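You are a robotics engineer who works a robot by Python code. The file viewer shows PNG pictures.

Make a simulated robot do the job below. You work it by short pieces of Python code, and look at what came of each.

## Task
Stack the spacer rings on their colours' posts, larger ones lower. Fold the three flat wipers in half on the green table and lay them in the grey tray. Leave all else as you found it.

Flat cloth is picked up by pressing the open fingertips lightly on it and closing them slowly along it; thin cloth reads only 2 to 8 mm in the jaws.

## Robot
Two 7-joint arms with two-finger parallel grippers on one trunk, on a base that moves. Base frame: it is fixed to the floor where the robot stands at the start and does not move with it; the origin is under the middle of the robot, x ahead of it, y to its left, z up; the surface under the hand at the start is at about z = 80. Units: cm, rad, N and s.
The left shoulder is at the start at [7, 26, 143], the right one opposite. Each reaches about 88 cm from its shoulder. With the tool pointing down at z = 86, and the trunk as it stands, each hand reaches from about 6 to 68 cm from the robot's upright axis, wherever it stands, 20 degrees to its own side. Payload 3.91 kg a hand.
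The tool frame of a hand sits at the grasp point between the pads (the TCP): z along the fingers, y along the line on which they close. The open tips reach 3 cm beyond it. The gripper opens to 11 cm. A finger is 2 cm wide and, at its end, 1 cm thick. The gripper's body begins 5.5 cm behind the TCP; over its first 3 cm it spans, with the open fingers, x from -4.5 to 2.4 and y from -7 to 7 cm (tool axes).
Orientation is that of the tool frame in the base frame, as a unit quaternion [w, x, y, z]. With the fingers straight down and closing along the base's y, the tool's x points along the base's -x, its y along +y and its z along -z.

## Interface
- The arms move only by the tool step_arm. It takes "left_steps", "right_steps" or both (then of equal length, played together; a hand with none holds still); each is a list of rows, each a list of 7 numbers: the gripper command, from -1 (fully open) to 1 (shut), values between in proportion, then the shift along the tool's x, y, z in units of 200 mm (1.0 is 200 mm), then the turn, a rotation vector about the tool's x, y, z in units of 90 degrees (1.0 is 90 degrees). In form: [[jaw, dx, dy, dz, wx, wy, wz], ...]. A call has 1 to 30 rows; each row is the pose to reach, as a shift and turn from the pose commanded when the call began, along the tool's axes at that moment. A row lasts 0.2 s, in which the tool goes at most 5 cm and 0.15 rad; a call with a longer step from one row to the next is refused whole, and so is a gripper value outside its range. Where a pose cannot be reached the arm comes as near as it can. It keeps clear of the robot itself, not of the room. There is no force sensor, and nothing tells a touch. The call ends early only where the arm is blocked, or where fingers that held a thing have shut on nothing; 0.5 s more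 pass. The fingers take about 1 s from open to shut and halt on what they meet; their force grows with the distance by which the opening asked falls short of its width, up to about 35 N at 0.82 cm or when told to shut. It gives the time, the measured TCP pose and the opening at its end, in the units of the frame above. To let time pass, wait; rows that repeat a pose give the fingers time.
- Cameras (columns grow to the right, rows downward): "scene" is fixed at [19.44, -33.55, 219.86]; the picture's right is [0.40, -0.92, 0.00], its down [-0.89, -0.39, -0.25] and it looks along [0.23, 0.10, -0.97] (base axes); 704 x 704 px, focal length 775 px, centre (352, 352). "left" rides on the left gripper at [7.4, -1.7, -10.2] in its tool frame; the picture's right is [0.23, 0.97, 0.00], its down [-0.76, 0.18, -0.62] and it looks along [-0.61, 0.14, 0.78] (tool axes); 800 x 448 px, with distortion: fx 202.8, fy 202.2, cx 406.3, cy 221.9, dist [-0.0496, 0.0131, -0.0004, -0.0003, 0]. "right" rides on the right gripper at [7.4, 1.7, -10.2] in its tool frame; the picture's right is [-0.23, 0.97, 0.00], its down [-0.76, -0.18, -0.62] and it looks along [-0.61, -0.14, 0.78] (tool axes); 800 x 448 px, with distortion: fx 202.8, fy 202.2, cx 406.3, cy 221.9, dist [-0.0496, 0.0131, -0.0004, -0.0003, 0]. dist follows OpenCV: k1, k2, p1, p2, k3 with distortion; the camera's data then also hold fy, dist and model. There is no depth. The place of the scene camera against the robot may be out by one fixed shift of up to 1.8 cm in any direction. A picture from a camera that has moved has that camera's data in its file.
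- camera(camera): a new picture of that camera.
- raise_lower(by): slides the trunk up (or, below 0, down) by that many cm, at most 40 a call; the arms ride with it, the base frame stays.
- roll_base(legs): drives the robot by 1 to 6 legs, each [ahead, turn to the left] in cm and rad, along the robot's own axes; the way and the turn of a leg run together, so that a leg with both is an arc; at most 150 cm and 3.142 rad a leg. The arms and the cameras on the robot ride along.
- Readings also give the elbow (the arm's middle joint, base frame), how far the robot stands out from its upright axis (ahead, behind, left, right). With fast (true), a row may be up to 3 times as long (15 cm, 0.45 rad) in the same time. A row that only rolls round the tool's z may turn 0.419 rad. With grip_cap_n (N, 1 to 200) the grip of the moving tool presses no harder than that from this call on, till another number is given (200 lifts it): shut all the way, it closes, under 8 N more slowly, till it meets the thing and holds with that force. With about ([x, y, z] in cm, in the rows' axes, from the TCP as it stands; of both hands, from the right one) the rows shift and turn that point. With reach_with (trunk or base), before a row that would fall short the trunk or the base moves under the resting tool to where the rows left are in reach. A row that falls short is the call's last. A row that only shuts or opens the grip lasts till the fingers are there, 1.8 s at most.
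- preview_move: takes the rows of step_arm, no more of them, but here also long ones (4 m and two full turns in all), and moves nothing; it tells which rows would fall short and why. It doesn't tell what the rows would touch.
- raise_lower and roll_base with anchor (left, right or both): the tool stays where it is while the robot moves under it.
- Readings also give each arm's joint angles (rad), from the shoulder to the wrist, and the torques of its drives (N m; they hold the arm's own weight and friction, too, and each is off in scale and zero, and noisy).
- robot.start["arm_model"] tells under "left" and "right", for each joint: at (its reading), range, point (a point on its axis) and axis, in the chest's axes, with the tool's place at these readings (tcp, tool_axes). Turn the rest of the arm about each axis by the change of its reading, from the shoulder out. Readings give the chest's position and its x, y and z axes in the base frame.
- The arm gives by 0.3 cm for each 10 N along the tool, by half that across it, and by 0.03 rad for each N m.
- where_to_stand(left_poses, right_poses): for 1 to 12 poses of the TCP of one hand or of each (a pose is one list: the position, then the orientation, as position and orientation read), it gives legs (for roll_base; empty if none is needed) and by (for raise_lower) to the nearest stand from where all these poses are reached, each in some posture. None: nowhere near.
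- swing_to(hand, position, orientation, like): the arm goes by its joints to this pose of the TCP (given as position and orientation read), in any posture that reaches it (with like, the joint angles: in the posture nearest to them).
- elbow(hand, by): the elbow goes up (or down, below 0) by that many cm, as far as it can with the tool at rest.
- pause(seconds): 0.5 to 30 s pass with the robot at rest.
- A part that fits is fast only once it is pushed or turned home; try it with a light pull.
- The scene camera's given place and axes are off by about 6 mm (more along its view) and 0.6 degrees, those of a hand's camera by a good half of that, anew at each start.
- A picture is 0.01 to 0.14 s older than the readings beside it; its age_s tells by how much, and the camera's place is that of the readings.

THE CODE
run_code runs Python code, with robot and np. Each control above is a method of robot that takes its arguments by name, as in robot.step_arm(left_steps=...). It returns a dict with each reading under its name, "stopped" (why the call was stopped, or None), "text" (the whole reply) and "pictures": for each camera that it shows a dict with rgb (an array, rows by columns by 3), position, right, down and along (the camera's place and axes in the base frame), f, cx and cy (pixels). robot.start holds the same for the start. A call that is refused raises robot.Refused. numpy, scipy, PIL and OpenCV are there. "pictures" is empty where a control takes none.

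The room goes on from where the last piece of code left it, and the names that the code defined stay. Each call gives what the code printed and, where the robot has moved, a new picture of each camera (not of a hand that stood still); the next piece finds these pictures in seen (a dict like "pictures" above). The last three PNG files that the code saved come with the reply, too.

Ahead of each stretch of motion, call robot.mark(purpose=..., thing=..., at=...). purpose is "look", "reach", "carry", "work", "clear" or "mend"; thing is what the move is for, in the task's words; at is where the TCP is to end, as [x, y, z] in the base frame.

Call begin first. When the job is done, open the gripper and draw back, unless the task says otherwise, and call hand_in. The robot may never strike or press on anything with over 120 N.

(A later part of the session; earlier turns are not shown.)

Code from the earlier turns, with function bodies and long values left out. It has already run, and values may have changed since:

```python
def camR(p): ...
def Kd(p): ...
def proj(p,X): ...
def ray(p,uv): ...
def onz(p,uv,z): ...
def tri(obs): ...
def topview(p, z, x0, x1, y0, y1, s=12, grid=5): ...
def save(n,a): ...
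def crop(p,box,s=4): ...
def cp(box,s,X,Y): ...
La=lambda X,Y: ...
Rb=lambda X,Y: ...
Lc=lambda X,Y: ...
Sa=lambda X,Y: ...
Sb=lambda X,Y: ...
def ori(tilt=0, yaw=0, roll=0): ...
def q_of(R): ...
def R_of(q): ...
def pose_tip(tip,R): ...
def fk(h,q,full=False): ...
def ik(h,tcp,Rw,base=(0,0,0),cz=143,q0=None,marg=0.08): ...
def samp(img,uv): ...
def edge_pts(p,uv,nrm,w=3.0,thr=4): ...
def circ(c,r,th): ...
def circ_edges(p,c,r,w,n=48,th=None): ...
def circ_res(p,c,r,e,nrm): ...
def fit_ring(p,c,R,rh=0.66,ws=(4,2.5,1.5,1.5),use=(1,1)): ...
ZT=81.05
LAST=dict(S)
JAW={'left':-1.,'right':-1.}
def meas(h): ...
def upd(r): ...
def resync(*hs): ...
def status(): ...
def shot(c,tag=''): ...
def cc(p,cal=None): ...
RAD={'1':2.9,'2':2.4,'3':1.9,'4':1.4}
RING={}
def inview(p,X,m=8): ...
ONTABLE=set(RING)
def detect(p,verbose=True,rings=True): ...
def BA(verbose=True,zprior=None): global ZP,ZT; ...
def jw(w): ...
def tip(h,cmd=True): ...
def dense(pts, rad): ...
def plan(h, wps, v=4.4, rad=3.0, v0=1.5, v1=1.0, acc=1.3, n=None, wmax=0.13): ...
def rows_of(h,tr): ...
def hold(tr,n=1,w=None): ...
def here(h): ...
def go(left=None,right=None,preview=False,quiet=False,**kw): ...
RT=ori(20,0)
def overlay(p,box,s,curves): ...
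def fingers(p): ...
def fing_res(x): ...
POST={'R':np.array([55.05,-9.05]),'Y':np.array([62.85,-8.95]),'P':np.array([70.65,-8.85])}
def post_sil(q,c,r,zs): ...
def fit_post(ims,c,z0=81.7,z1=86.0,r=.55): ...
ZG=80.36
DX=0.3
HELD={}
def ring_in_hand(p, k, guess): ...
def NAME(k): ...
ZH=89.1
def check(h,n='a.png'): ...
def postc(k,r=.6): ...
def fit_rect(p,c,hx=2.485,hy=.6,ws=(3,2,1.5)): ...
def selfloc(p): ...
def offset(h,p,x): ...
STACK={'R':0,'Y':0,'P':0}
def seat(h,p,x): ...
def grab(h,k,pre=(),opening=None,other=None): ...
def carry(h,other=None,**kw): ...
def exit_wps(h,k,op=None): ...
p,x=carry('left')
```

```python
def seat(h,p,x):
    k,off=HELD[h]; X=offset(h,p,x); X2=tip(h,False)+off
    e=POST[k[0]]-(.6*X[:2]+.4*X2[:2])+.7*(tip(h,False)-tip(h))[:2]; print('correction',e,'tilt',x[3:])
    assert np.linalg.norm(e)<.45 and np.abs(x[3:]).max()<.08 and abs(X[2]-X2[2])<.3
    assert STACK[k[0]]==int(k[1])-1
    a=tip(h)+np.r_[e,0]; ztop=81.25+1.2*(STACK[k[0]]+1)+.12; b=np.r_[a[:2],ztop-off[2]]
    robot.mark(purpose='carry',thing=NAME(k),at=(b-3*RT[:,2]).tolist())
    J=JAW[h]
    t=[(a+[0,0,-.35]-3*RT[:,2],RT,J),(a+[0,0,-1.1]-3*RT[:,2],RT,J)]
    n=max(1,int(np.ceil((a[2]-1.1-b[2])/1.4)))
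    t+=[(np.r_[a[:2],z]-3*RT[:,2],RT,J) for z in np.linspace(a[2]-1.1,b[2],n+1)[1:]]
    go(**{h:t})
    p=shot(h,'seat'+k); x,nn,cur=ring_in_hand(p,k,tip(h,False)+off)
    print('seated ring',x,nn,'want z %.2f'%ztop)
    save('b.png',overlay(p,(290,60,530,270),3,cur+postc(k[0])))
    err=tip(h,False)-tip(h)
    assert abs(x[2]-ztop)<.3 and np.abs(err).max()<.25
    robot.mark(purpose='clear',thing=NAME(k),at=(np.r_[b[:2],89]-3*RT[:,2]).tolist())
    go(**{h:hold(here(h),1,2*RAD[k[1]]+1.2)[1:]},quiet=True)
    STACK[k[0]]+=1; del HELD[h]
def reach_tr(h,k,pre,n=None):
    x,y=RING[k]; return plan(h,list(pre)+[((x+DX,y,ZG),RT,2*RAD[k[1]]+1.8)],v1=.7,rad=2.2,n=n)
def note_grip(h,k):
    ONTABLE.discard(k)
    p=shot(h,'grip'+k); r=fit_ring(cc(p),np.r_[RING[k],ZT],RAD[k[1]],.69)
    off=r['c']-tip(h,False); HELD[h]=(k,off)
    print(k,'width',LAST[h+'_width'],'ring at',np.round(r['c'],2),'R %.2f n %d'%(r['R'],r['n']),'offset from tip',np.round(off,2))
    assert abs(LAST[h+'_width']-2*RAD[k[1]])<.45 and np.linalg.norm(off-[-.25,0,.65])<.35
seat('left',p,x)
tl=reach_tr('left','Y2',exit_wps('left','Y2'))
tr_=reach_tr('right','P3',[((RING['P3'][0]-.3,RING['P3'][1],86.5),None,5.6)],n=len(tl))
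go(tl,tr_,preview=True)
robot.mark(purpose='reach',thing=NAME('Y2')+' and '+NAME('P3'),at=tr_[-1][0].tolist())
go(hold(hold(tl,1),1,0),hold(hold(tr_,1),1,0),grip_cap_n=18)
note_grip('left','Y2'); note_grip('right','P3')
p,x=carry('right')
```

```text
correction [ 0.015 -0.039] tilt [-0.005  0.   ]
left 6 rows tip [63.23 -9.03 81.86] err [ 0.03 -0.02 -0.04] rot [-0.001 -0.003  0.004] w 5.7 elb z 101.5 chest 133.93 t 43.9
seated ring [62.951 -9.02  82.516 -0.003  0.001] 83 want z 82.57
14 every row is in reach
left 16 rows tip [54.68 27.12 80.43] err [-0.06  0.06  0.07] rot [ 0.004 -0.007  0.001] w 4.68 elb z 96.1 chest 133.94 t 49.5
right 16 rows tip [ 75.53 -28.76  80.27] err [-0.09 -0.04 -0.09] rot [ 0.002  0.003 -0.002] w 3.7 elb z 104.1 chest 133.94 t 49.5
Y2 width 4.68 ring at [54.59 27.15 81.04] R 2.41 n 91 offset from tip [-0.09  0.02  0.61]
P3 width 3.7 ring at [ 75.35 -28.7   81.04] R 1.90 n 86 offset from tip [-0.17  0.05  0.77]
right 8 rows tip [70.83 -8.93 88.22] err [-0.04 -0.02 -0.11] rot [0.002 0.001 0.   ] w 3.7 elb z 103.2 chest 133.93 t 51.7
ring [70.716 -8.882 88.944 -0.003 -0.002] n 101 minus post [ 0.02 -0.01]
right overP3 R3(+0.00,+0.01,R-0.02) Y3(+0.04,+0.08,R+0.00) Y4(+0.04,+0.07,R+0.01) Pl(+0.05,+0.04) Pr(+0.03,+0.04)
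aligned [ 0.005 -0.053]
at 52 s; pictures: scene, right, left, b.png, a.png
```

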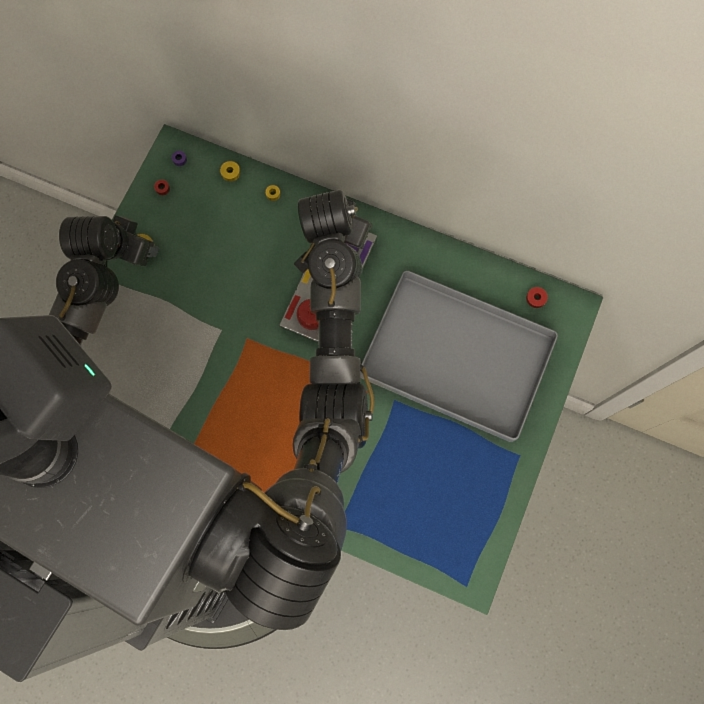

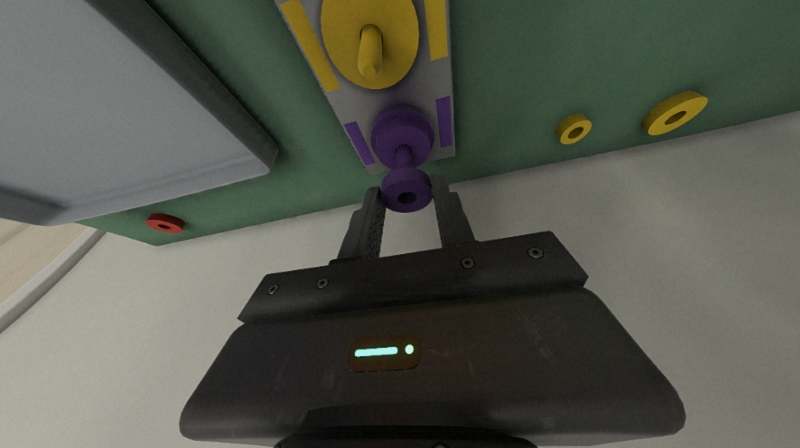

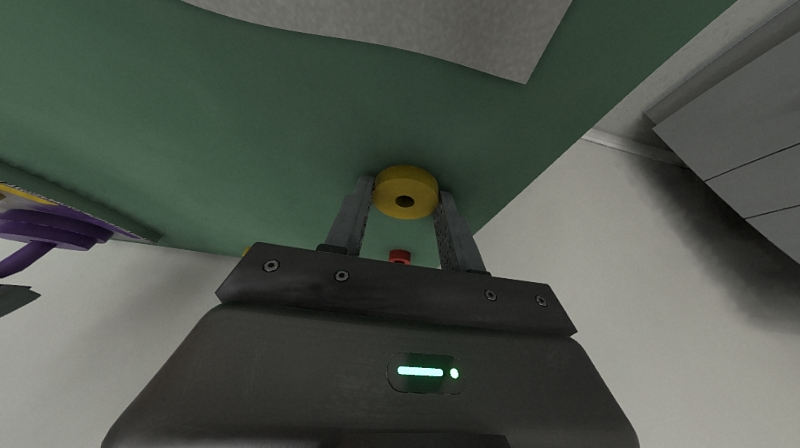

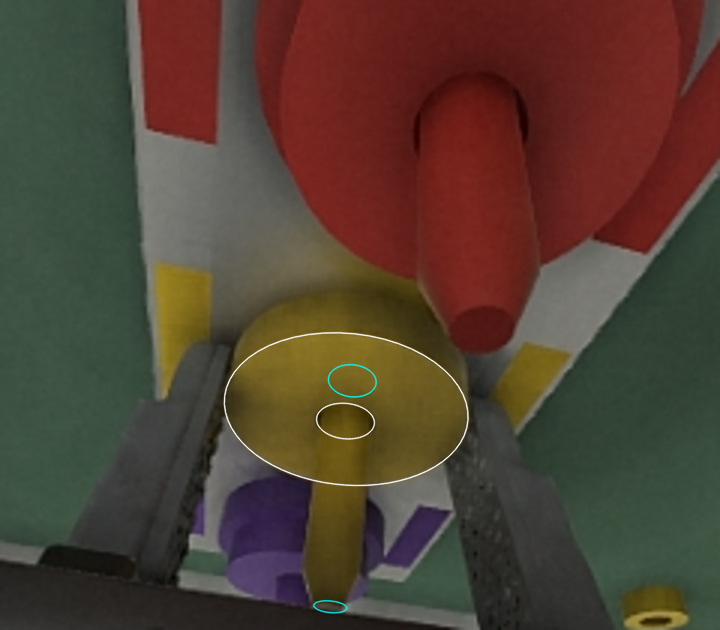

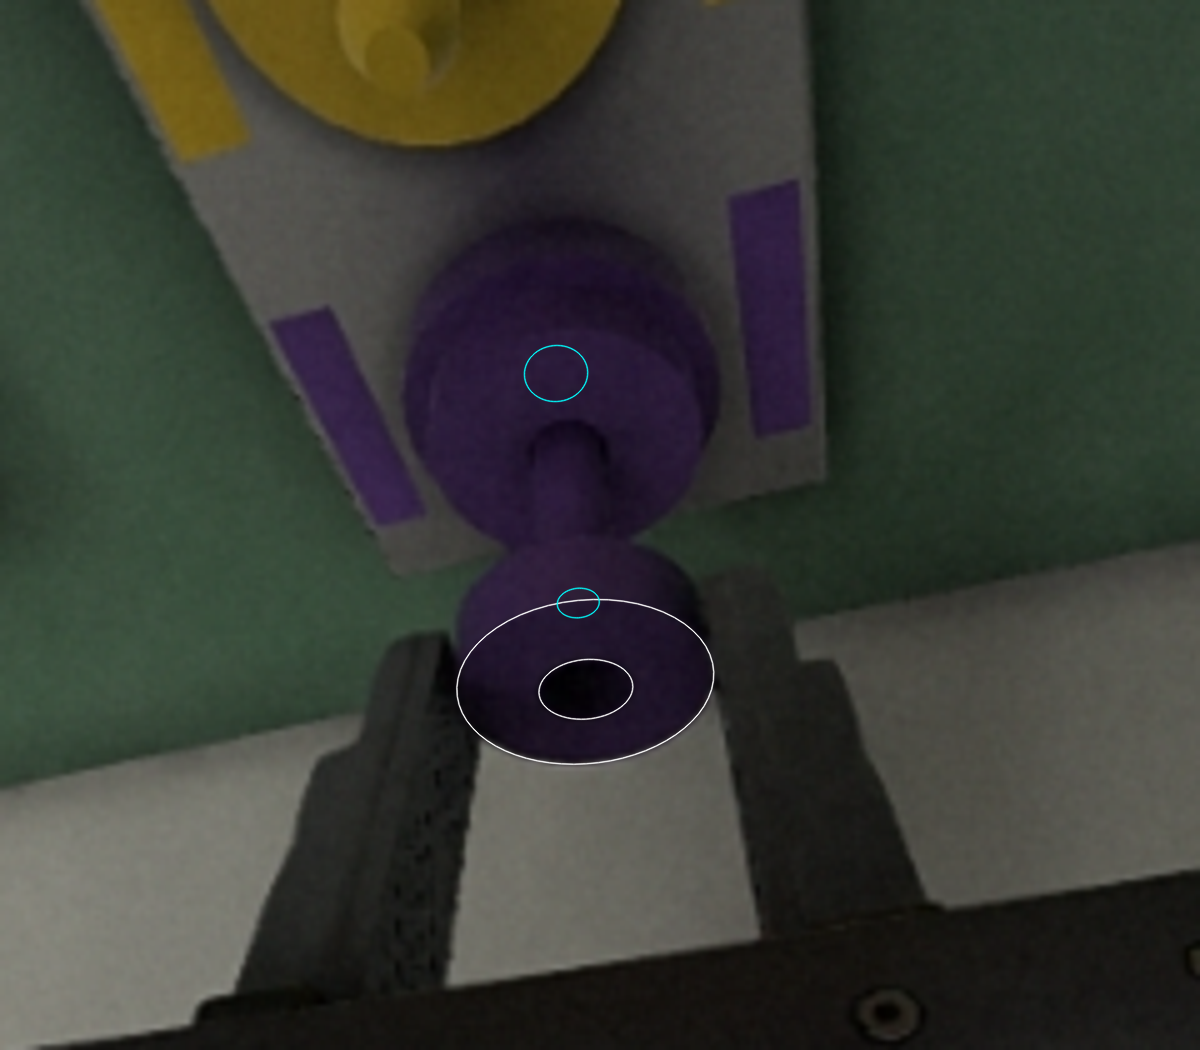

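```python
def carry_tr(h,n=None):
    k,off=HELD[h]; a=tip(h); b=np.r_[POST[k[0]],ZH]-off
    d=b-a; d[2]=0; L=np.linalg.norm(d); d/=L
    wps=[(a+[0,0,4.5],None,None),(np.r_[(a+d*max(L-14,min(2.,L*.2)))[:2],b[2]+1.3],None,None),(b+[0,0,1.3],None,None),(b,None,None)]
    return plan(h,wps,rad=2.5,v1=.7,n=n)
def sep(tl,tr_): return min(np.linalg.norm(a[0]-b[0]) for a,b in zip(tl,tr_))
def swap(hfree,k,hcarry):
    a=reach_tr(hfree,k,exit_wps(hfree,k)); b=carry_tr(hcarry,len(a)); a=hold(hold(a,1),1,0); b=hold(b,2)
    print('separation',sep(a,b)); assert sep(a,b)>24
    robot.mark(purpose='carry',thing=NAME(HELD[hcarry][0])+' (other hand reaches for the '+NAME(k)+')',at=b[-1][0].tolist())
    go(**{hfree:a,hcarry:b},grip_cap_n=18); note_grip(hfree,k)
    p,x=check(hcarry); print('aligned',offset(hcarry,p,x)[:2]-POST[HELD[hcarry][0][0]]); return p,x
seat('right',p,x)
p,x=swap('right','R3','left')
```

```text
correction [-0.015  0.027] tilt [-0.003 -0.002]
right 5 rows tip [70.84 -8.9  84.09] err [-0.02 -0.01 -0.11] rot [0.002 0.001 0.   ] w 3.7 elb z 102.9 chest 133.94 t 53.1
seated ring [70.756 -8.867 84.801 -0.001 -0.002] 63 want z 84.97
separation 39.10167211368333
left 15 rows tip [62.97 -8.97 88.46] err [-0.03  0.01 -0.03] rot [-0.002 -0.003  0.002] w 4.68 elb z 102.2 chest 133.91 t 58.1
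right 15 rows tip [ 76.16 -46.48  80.28] err [-0.01 -0.03 -0.08] rot [ 0.006 -0.003  0.001] w 3.71 elb z 108.4 chest 133.91 t 58.1
R3 width 3.71 ring at [ 75.92 -46.42  81.04] R 1.90 n 91 offset from tip [-0.24  0.06  0.75]
ring [62.884 -8.961 89.102 -0.01  -0.001] n 99 minus post [-0.03 -0.01]
left overY2 R4(+0.02,-0.17,R-0.02) Y3(+0.02,-0.13,R-0.01) Y4(+0.03,-0.09,R+0.00) Yl(+0.05,-0.06) Yr(+0.04,-0.04)
aligned [-0.094  0.038]
at 58 s; pictures: scene, right, left, b.png, a.png
```

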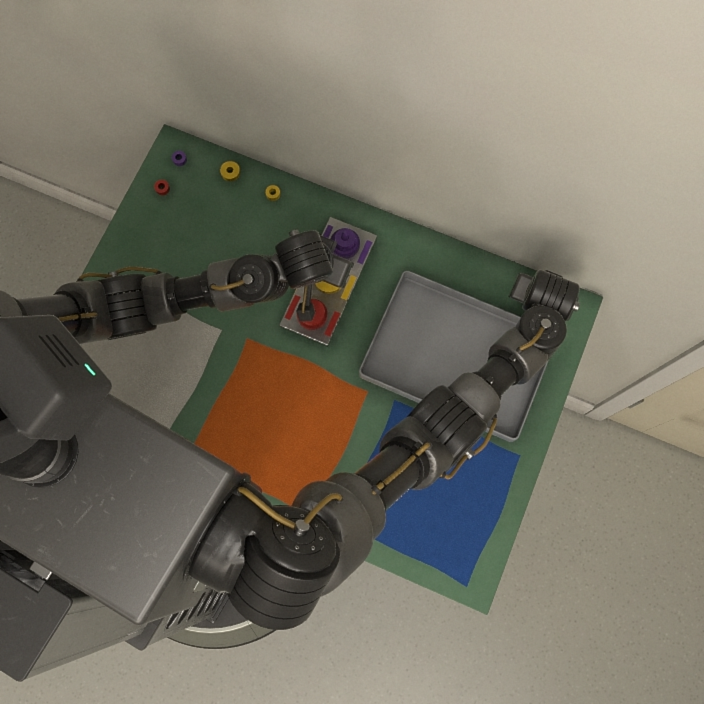

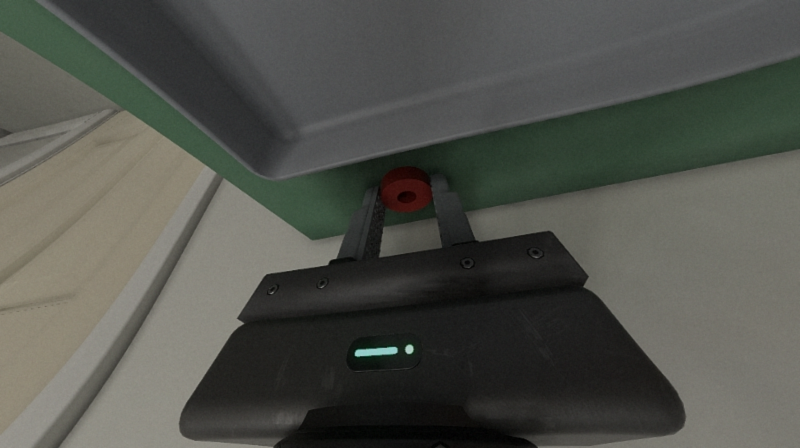

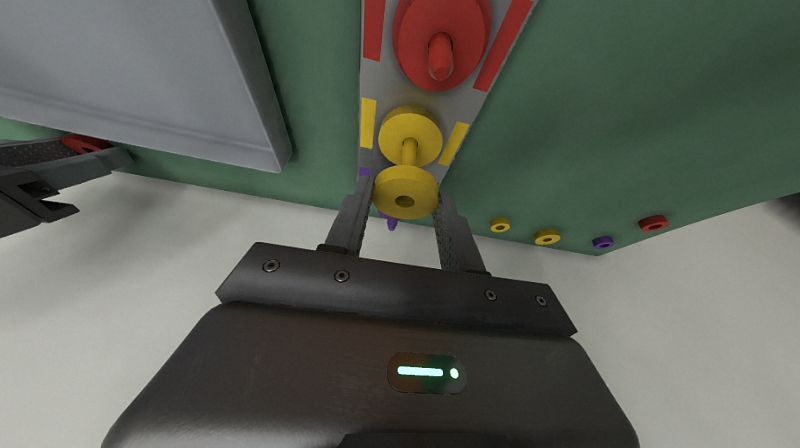

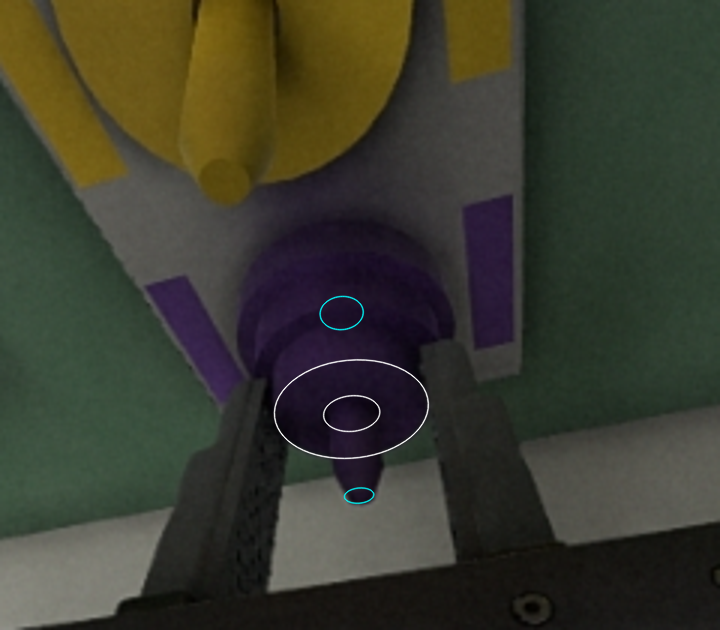

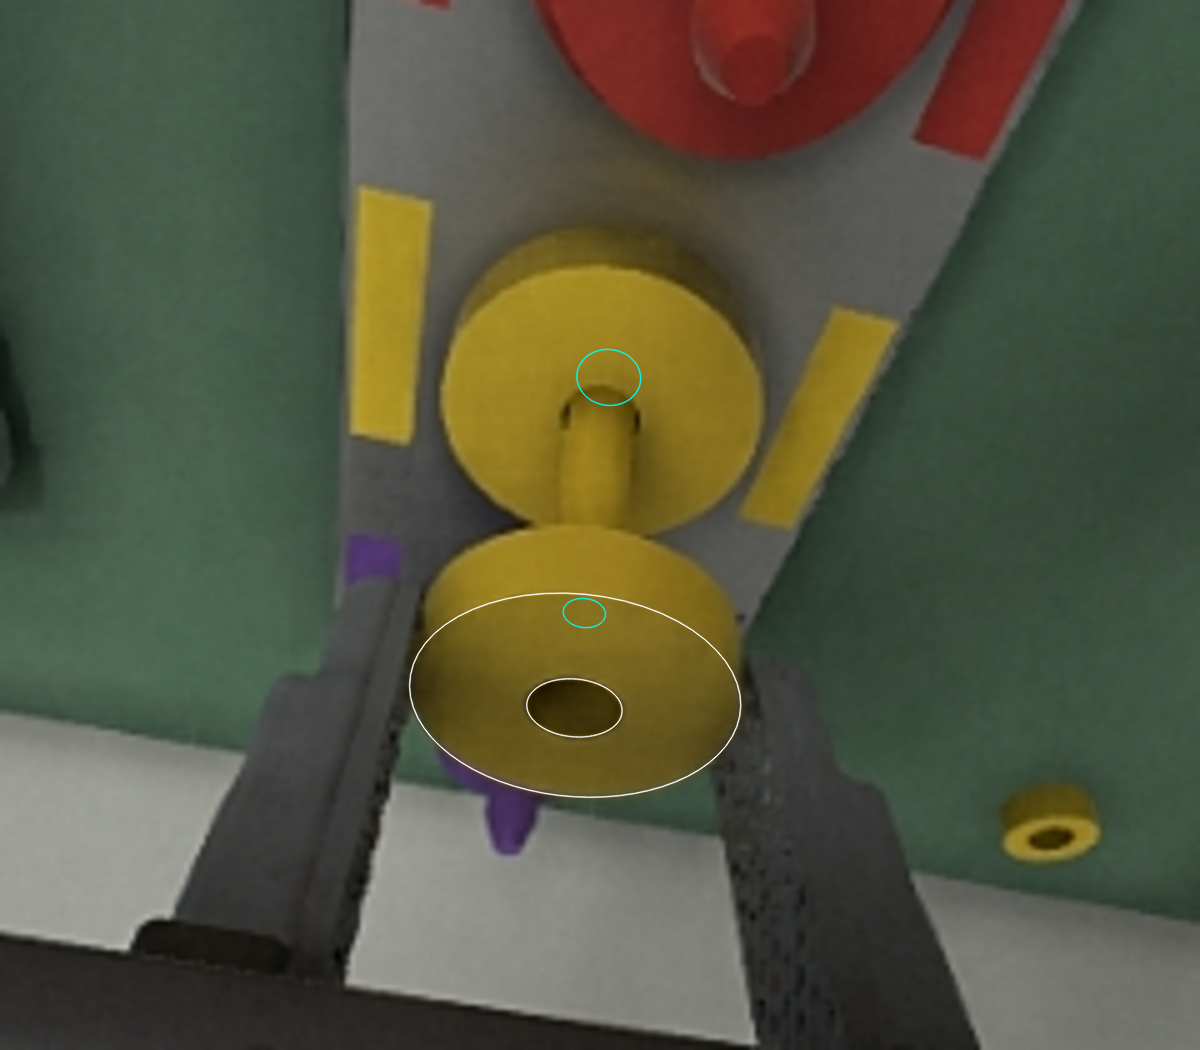

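```python
seat('left',p,x)
p,x=swap('left','R4','right')
```

```text
correction [ 0.048 -0.021] tilt [-0.01  -0.001]
left 6 rows tip [62.99 -8.98 83.18] err [-0.06  0.02  0.02] rot [-0.002 -0.003  0.002] w 4.68 elb z 101.5 chest 133.91 t 59.8
seated ring [62.918 -8.962 83.804 -0.007 -0.007] 72 want z 83.77
separation 37.568866288880734
left 16 rows tip [67.56 29.28 80.44] err [-0.04  0.07  0.08] rot [-0.001 -0.005  0.004] w 2.72 elb z 97.3 chest 133.9 t 65.8
right 16 rows tip [55.37 -9.06 88.28] err [-0.    0.05 -0.06] rot [ 0.004 -0.003  0.001] w 3.71 elb z 97.4 chest 133.9 t 65.8
R4 width 2.72 ring at [67.46 29.3  81.04] R 1.41 n 87 offset from tip [-0.1   0.02  0.6 ]
ring [55.246 -9.029 88.949 -0.    -0.002] n 93 minus post [0.11 0.02]
right overR3 P4(-0.04,-0.00,R-0.01) Y3(-0.04,-0.00,R-0.01) Y4(-0.03,-0.00,R-0.00) Rl(-0.00,+0.01) Rr(-0.01,+0.01) Pr(-0.07,-0.01)
aligned [0.115 0.019]
at 66 s; pictures: scene, right, left, b.png, a.png
```

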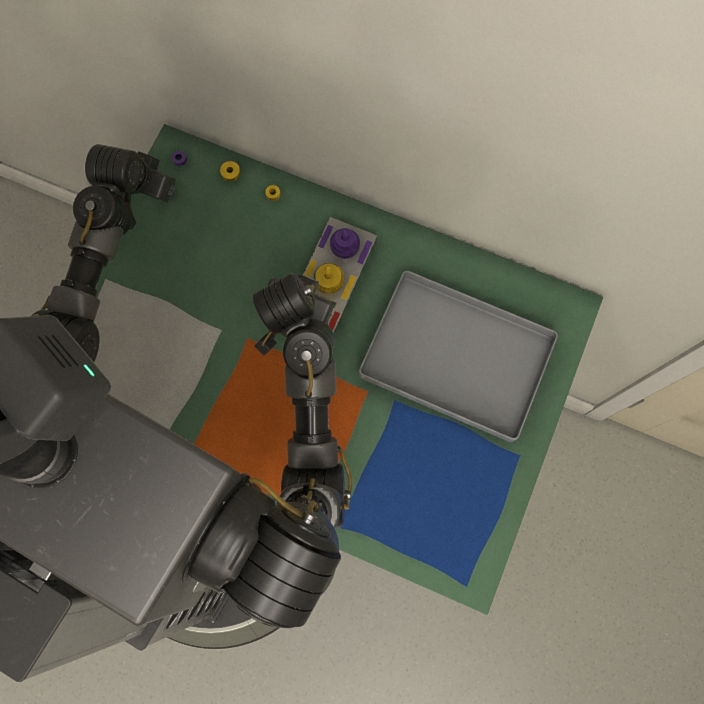

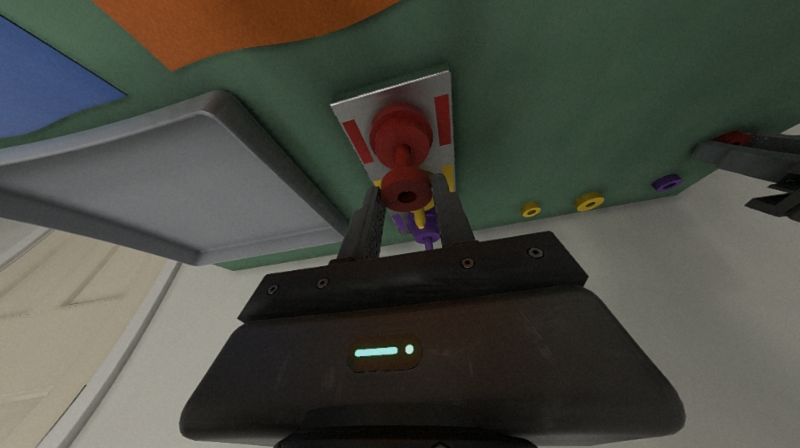

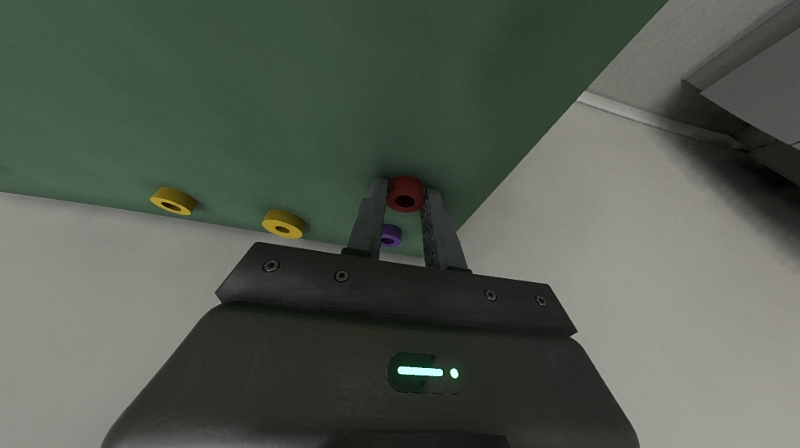

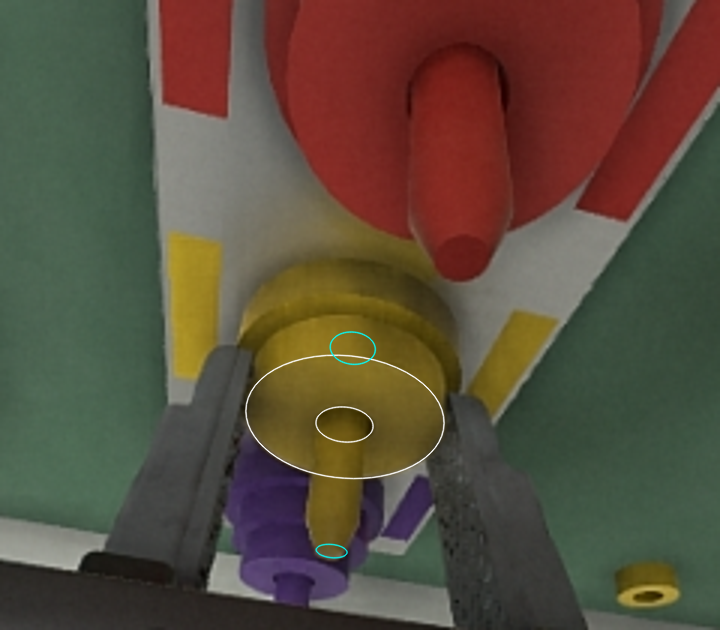

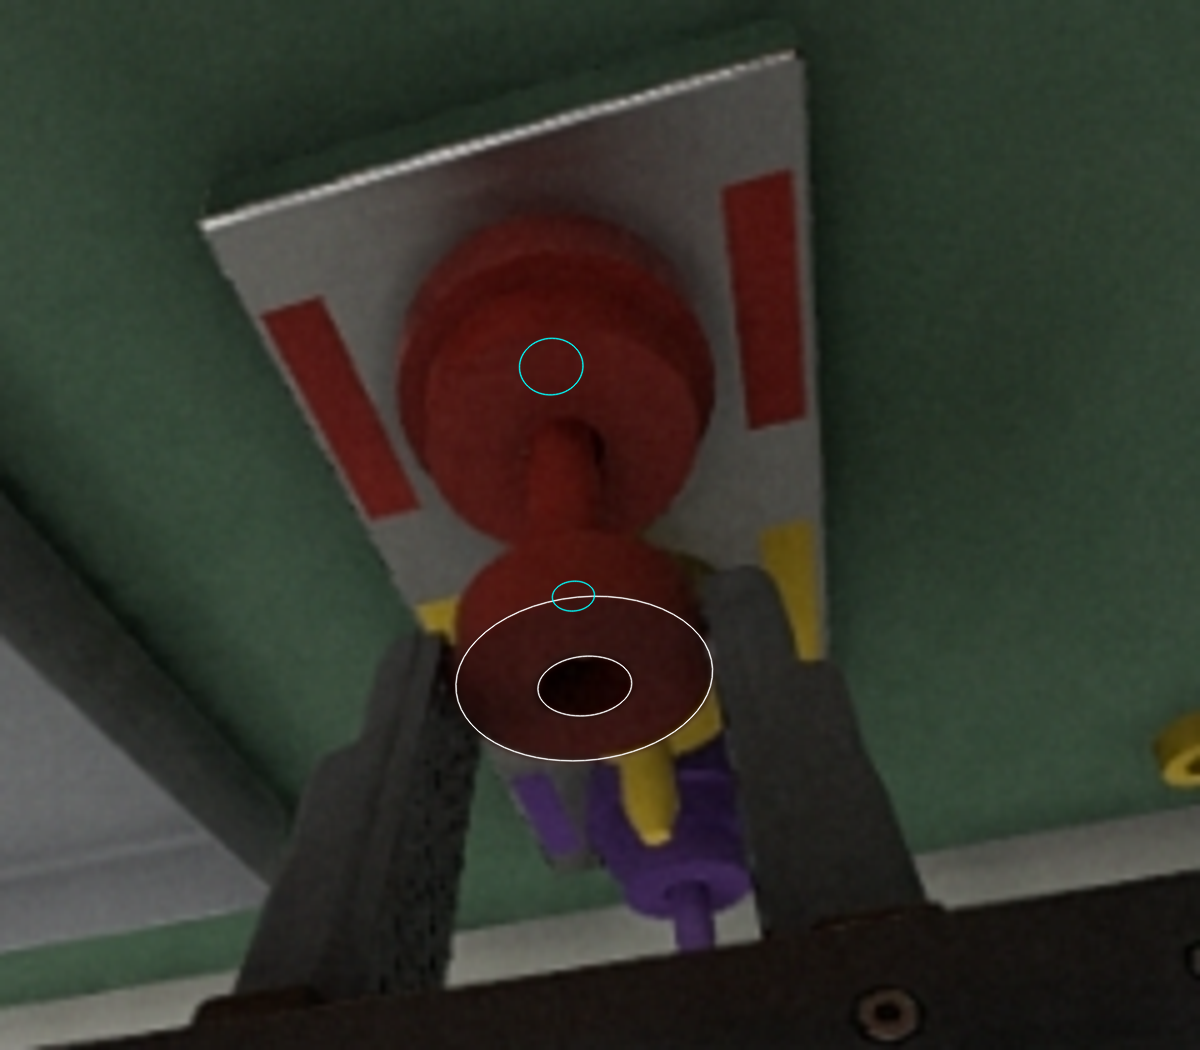

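```python
HELD['right']=('R3',HELD['right'][1]-[0,0,.07])
seat('right',p,x)
b=carry_tr('left'); a0=tip('right')
a=plan('right',[(np.r_[a0[:2],90.5],None,None),((56,-38,92),None,None)],n=len(b)-1,rad=2.2); a=hold(a,1)
print(sep(a,b)); assert sep(a,b)>24
robot.mark(purpose='carry',thing=NAME('R4'),at=b[-1][0].tolist())
go(b,a)
p,x=check('left'); print(offset('left',p,x)[:2]-POST['R'])
```

```text
correction [-0.07   0.004] tilt [-0.    -0.002]
right 5 rows tip [55.29 -9.13 84.17] err [-0.01 -0.02 -0.11] rot [ 0.004 -0.003  0.001] w 3.68 elb z 97.3 chest 133.91 t 67.1
seated ring [55.125 -9.104 84.856 -0.006  0.003] 69 want z 84.97
29.150127415890367
left 13 rows tip [60.95  8.7  88.93] err [ 5.71 17.77  0.43] rot [ 0.    -0.005 -0.002] w 2.72 elb z 97.9 chest 133.94 t 70.1
right 13 rows tip [ 55.68 -23.85  91.2 ] err [-0.32 14.15 -0.8 ] rot [ 0.004 -0.003  0.001] w 4.98 elb z 97.0 chest 133.94 t 70.1
!! clock: 70.1
left_position: [59.91, 8.7, 91.74]
left_orientation: [0.176, 0.001, 0.984, 0.0]
left_width: 2.72
left_joint angles: [0.234, 0.133, -0.55, 1.927, 0.105, -1.775, 0.552]
left_joint torques: [18.62, -1.78, 2.38, 4.74, 0.08, 0.23, -0.06]
left_elbow: [31.0, 27.0, 97.9]
right_position: [54.65, -23.86, 94.02]
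right_orientation: [0.175, 0.0, 0.985, 0.002]
right_width: 4.98
right_joint angles: [0.094, -0.152, 0.014, 2.079, -0.405, -1.841, 0.244]
right_joint torques: [10.76, -3.59, -0.74, 6.4, 0.25, 0.35, -0.05]
right_elbow: [21.4, -22.0, 97.0]
right hand out of reach, approached as far as the arm can: row 7 (row 7: the arm would meet the robot's body; short by 1.0 cm and 0.0 rad)
left joints allow a turn about the tool's z of: [3.491, -2.967]
right joints allow a turn about the tool's z of: [2.967, 0.0]
trunk travel left (down, up): [-84.9, 9.1]
robot x, y, heading: [10.22, -0.71, -0.096]
stands out: [51.0, 28.0, 36.0, 32.0]
chest position: [9.89, -0.49, 133.94]
chest axes: [[0.995, -0.0995, -0.0002], [0.0995, 0.995, 0.0001], [0.0002, -0.0001, 1.0]]
Traceback (most recent call last):
  File "code26", line 7, in <module>
    go(b,a)
    ~~^^^^^
  File "code12", line 55, in go
    print('!!',r['text']); resync(*T); raise RuntimeError('stopped')
                                       ^^^^^^^^^^^^^^^^^^^^^^^^^^^^^
RuntimeError: stopped
at 70 s; pictures: scene, right, left, b.png
```

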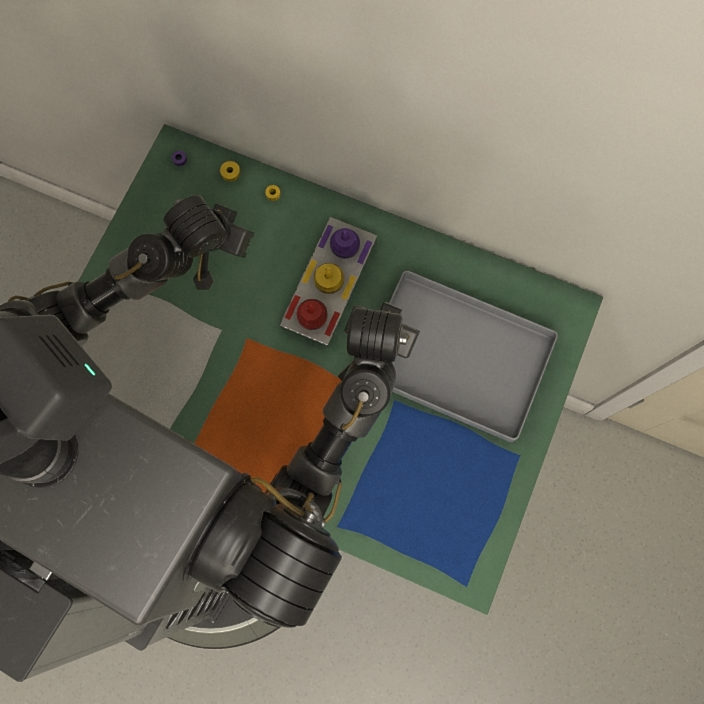

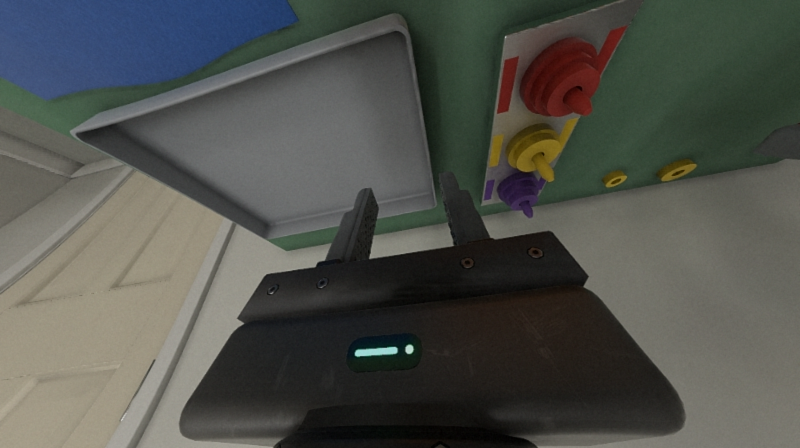

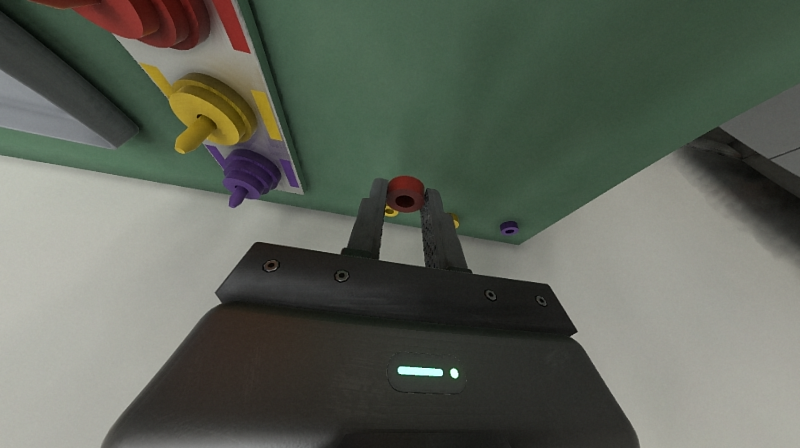

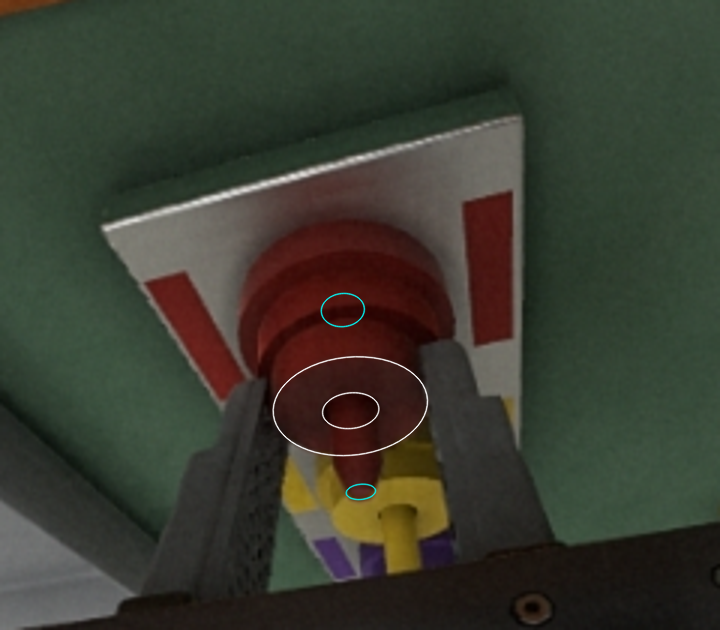

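```python
_go=go
def ok(left=None,right=None,show=True):
    T={h:t for h,t in(('left',left),('right',right)) if t}; N=max(len(t) for t in T.values())
    r=robot.preview_move(**{h+'_steps':rows_of(h,hold(t,N-len(t))[:30]) for h,t in T.items()})
    g='every row is in reach' in r['text']
    if not g and show: print('PREVIEW',r['text'])
    return g
def go(left=None,right=None,preview=False,force=False,**kw):
    if not preview and not force: assert ok(left,right)
    return _go(left,right,preview=preview,**kw)
k,off=HELD['left']; bb=np.r_[POST['R'],ZH]-off
b=plan('left',[(bb+[1.2,4,1.3],RT,None),(bb+[0,0,1.3],RT,None),(bb,RT,None)],rad=2.5,v1=.7)
a=plan('right',[((63,-38,91.5),RT,None)],n=len(b)-1); a=hold(a,1)
print(len(b),sep(a,b))
robot.mark(purpose='carry',thing=NAME('R4'),at=b[-1][0].tolist())
go(b,a)
p,x=check('left'); print(offset('left',p,x)[:2]-POST['R'])
```

```text
7 30.101924651367625
PREVIEW right hand would fall short: row 1, 2, 3, 4, 5, 6, 7 (row 1: the arm would meet the robot's body; short by 1.8 cm and 0.0 rad; another posture of the arm reaches the last pose; with reach_with the robot looks for a place from which the rows are in reach)
Traceback (most recent call last):
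  File "code27", line 17, in <module>
    go(b,a)
    ~~^^^^^
  File "code27", line 10, in go
    if not preview and not force: assert ok(left,right)
                                         ~~^^^^^^^^^^^^
AssertionError
at 70 s; pictures: scene
```

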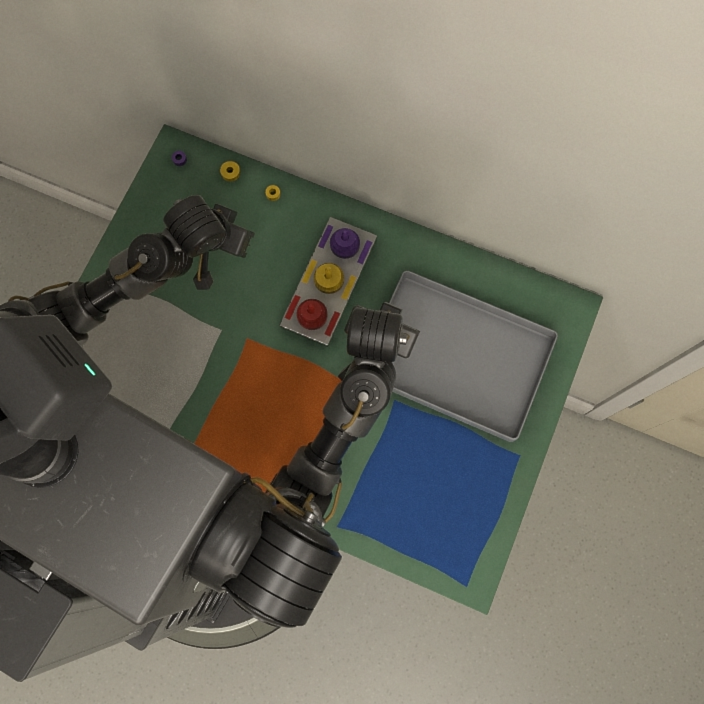

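```python
for wps in ([(63,-24,91.5)],[(66,-26,91.5),(66,-38,91.5)],[(62,-22,91.5),(66,-38,91.5)],[(66,-24,91.5)],[(56,-24,95)],[(56,-24,88)],[(58,-20,91)]):
    a=plan('right',[(w,RT,None) for w in wps]); print(wps,len(a),ok(right=a))
```

```text
[(63, -24, 91.5)] 4 True
[(66, -26, 91.5), (66, -38, 91.5)] 7 True
[(62, -22, 91.5), (66, -38, 91.5)] 7 True
[(66, -24, 91.5)] 5 True
PREVIEW right hand would fall short: row 1, 2, 3 (row 1: the arm would meet the robot's body; short by 1.3 cm and 0.0 rad; another posture of the arm reaches the last pose; with reach_with the robot looks for a place from which the rows are in reach)
[(56, -24, 95)] 3 False
[(56, -24, 88)] 2 True
[(58, -20, 91)] 3 True
at 70 s; pictures: scene
```

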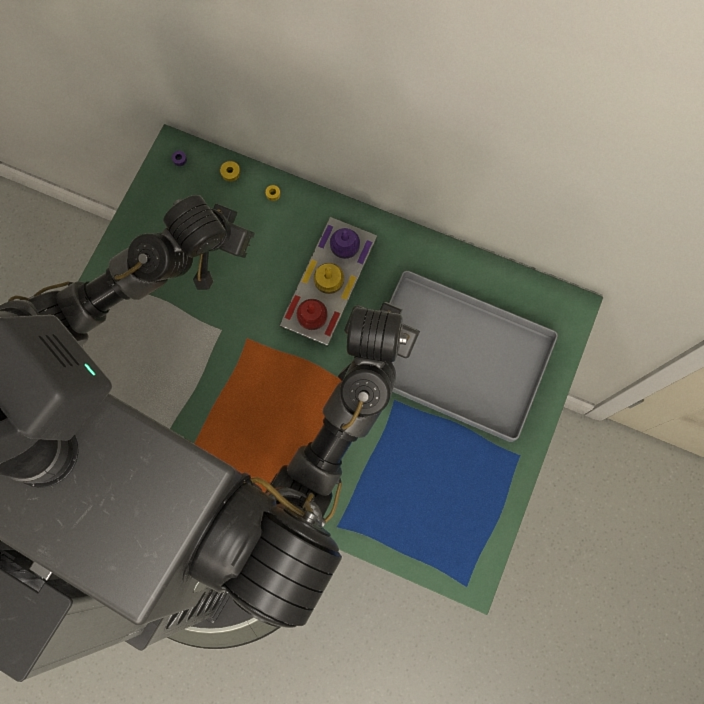

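```python
a=plan('right',[((64,-26,91.5),RT,None),((65,-37,91.5),RT,None)],n=len(b),rad=4)
print(sep(a,b))
robot.mark(purpose='carry',thing=NAME('R4'),at=b[-1][0].tolist())
go(b,a)
p,x=check('left'); print(offset('left',p,x)[:2]-POST['R']); status()
```

```text
27.606742495310222
left 7 rows tip [55.33 -9.12 88.55] err [ 0.09 -0.04  0.05] rot [-0.002 -0.001 -0.   ] w 2.72 elb z 100.4 chest 133.94 t 72.0
right 7 rows tip [ 65.07 -36.99  91.53] err [0.07 0.01 0.03] rot [-0.006  0.005  0.001] w 4.98 elb z 100.1 chest 133.94 t 72.0
ring [55.128 -9.102 89.26  -0.003  0.002] n 99 minus post [-0.01 -0.05]
left overR4 Y3(-0.03,-0.14,R-0.03) Y4(+0.01,-0.11,R-0.00) Rl(+0.03,-0.03) Rr(+0.03,-0.04) Yr(+0.02,-0.02) Pl(+0.05,-0.06)
[-0.038 -0.027]
left tip [55.33 -9.12 88.55] w 2.72 elb [35.9, 18.3, 100.4] q [0.428, -0.058, -1.019, 1.689, 0.091, -1.806, 1.025]
right tip [ 65.07 -36.99  91.53] w 4.98 elb [31.4, -26.5, 100.1] q [0.389, -0.087, 0.342, 1.726, -0.377, -1.763, -0.066]
chest [9.88, -0.47, 133.94] base [10.22, -0.71, -0.096] t 72.0 stopped None
at 72 s; pictures: scene, right, left, a.png
```

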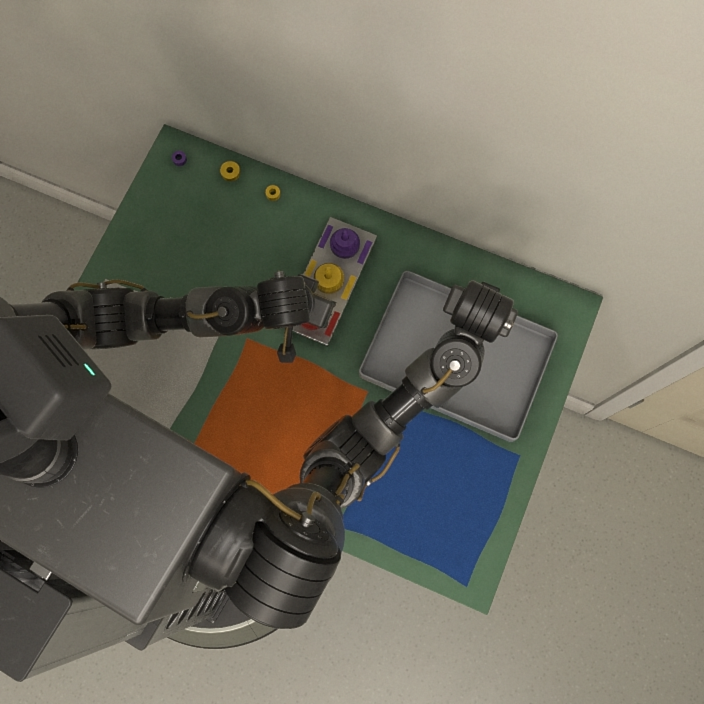

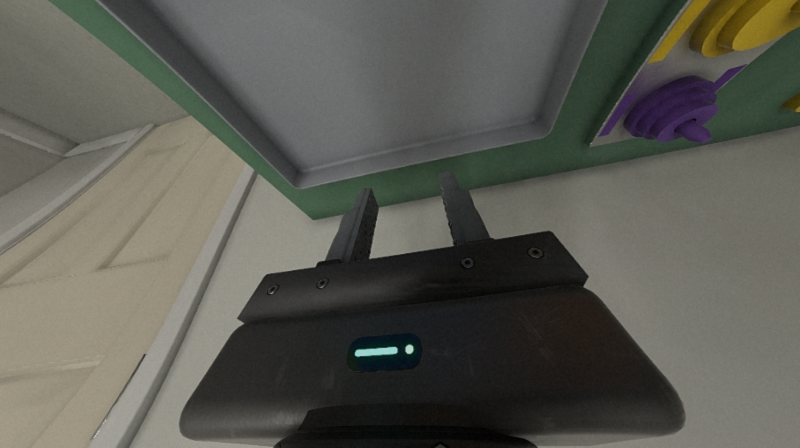

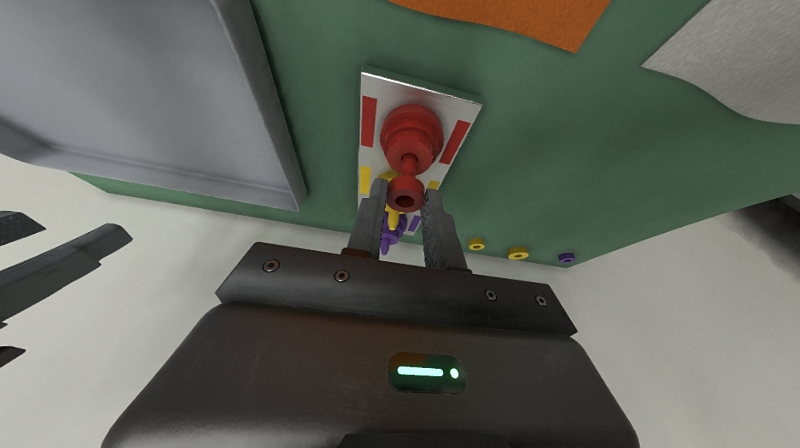

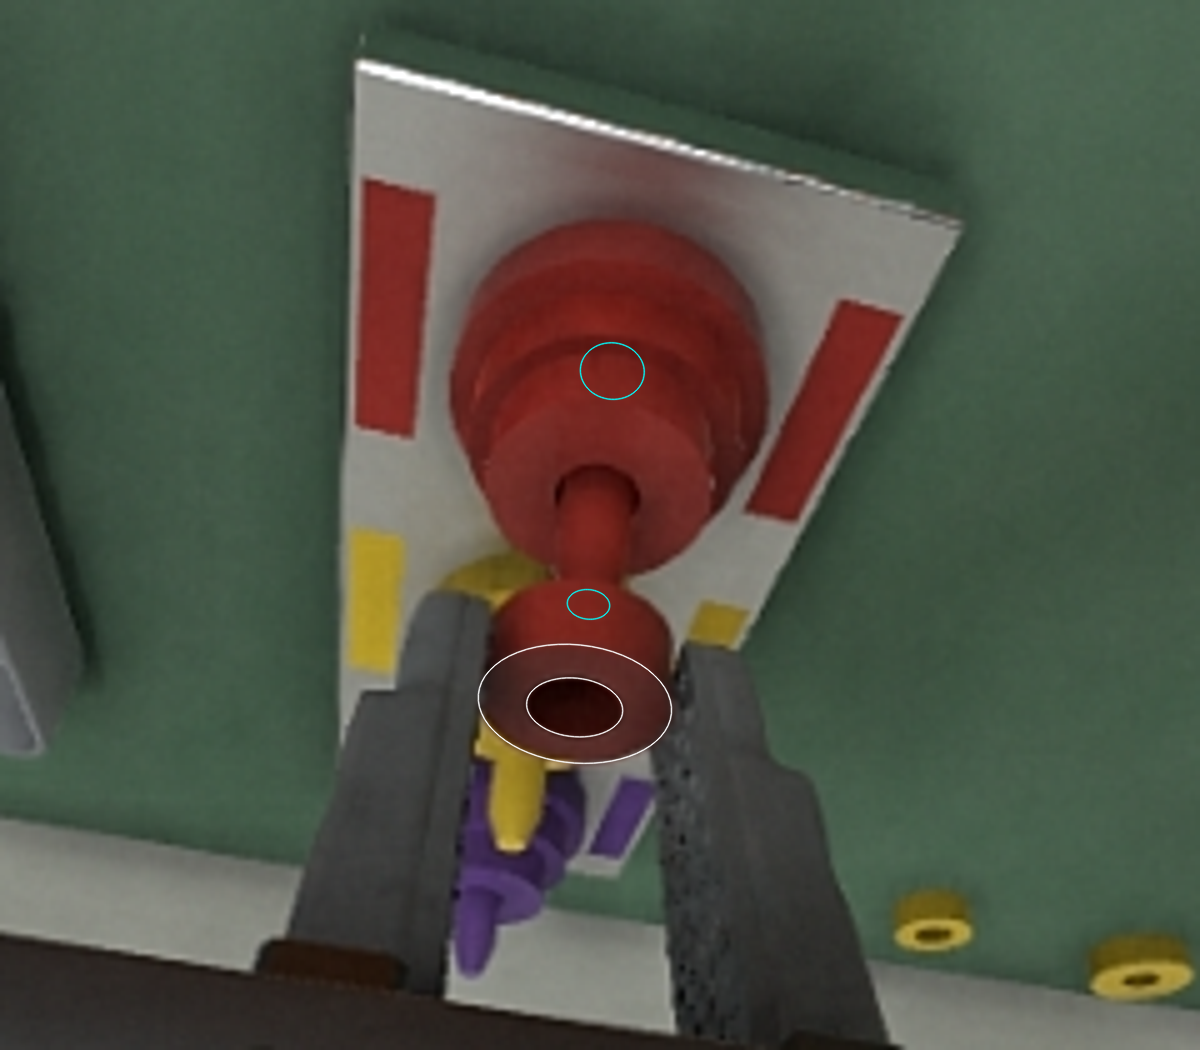

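```python
seat('left',p,x)
grab('left','Y3',exit_wps('left','Y3'))
p,x=carry('left')
```

```text
correction [0.05  0.003] tilt [-0.003  0.002]
left 4 rows tip [55.4  -9.1  85.56] err [ 0.11 -0.04 -0.01] rot [-0.002  0.001  0.002] w 2.72 elb z 100.0 chest 133.94 t 73.1
seated ring [55.132 -9.105 86.326 -0.002  0.005] 81 want z 86.17
left 14 rows tip [76.22 18.49 80.39] err [0.   0.06 0.03] rot [0.001 0.001 0.006] w 3.7 elb z 100.9 chest 133.94 t 78.1
Y3 width 3.7 ring at [76.04 18.51 81.04] R 1.90 n 84 offset from tip [-0.18  0.02  0.65]
left 11 rows tip [63.18 -8.95 88.52] err [0.08 0.02 0.07] rot [0.001 0.001 0.006] w 3.7 elb z 102.3 chest 133.94 t 80.8
ring [63.036 -8.933 89.151 -0.005 -0.006] n 94 minus post [0.12 0.02]
left overY3 P4(+0.00,-0.15,R-0.03) Y4(+0.04,-0.07,R+0.00) Yl(+0.05,-0.04) Yr(+0.04,-0.02)
aligned [0.062 0.046]
at 81 s; pictures: scene, left, b.png, a.png
```

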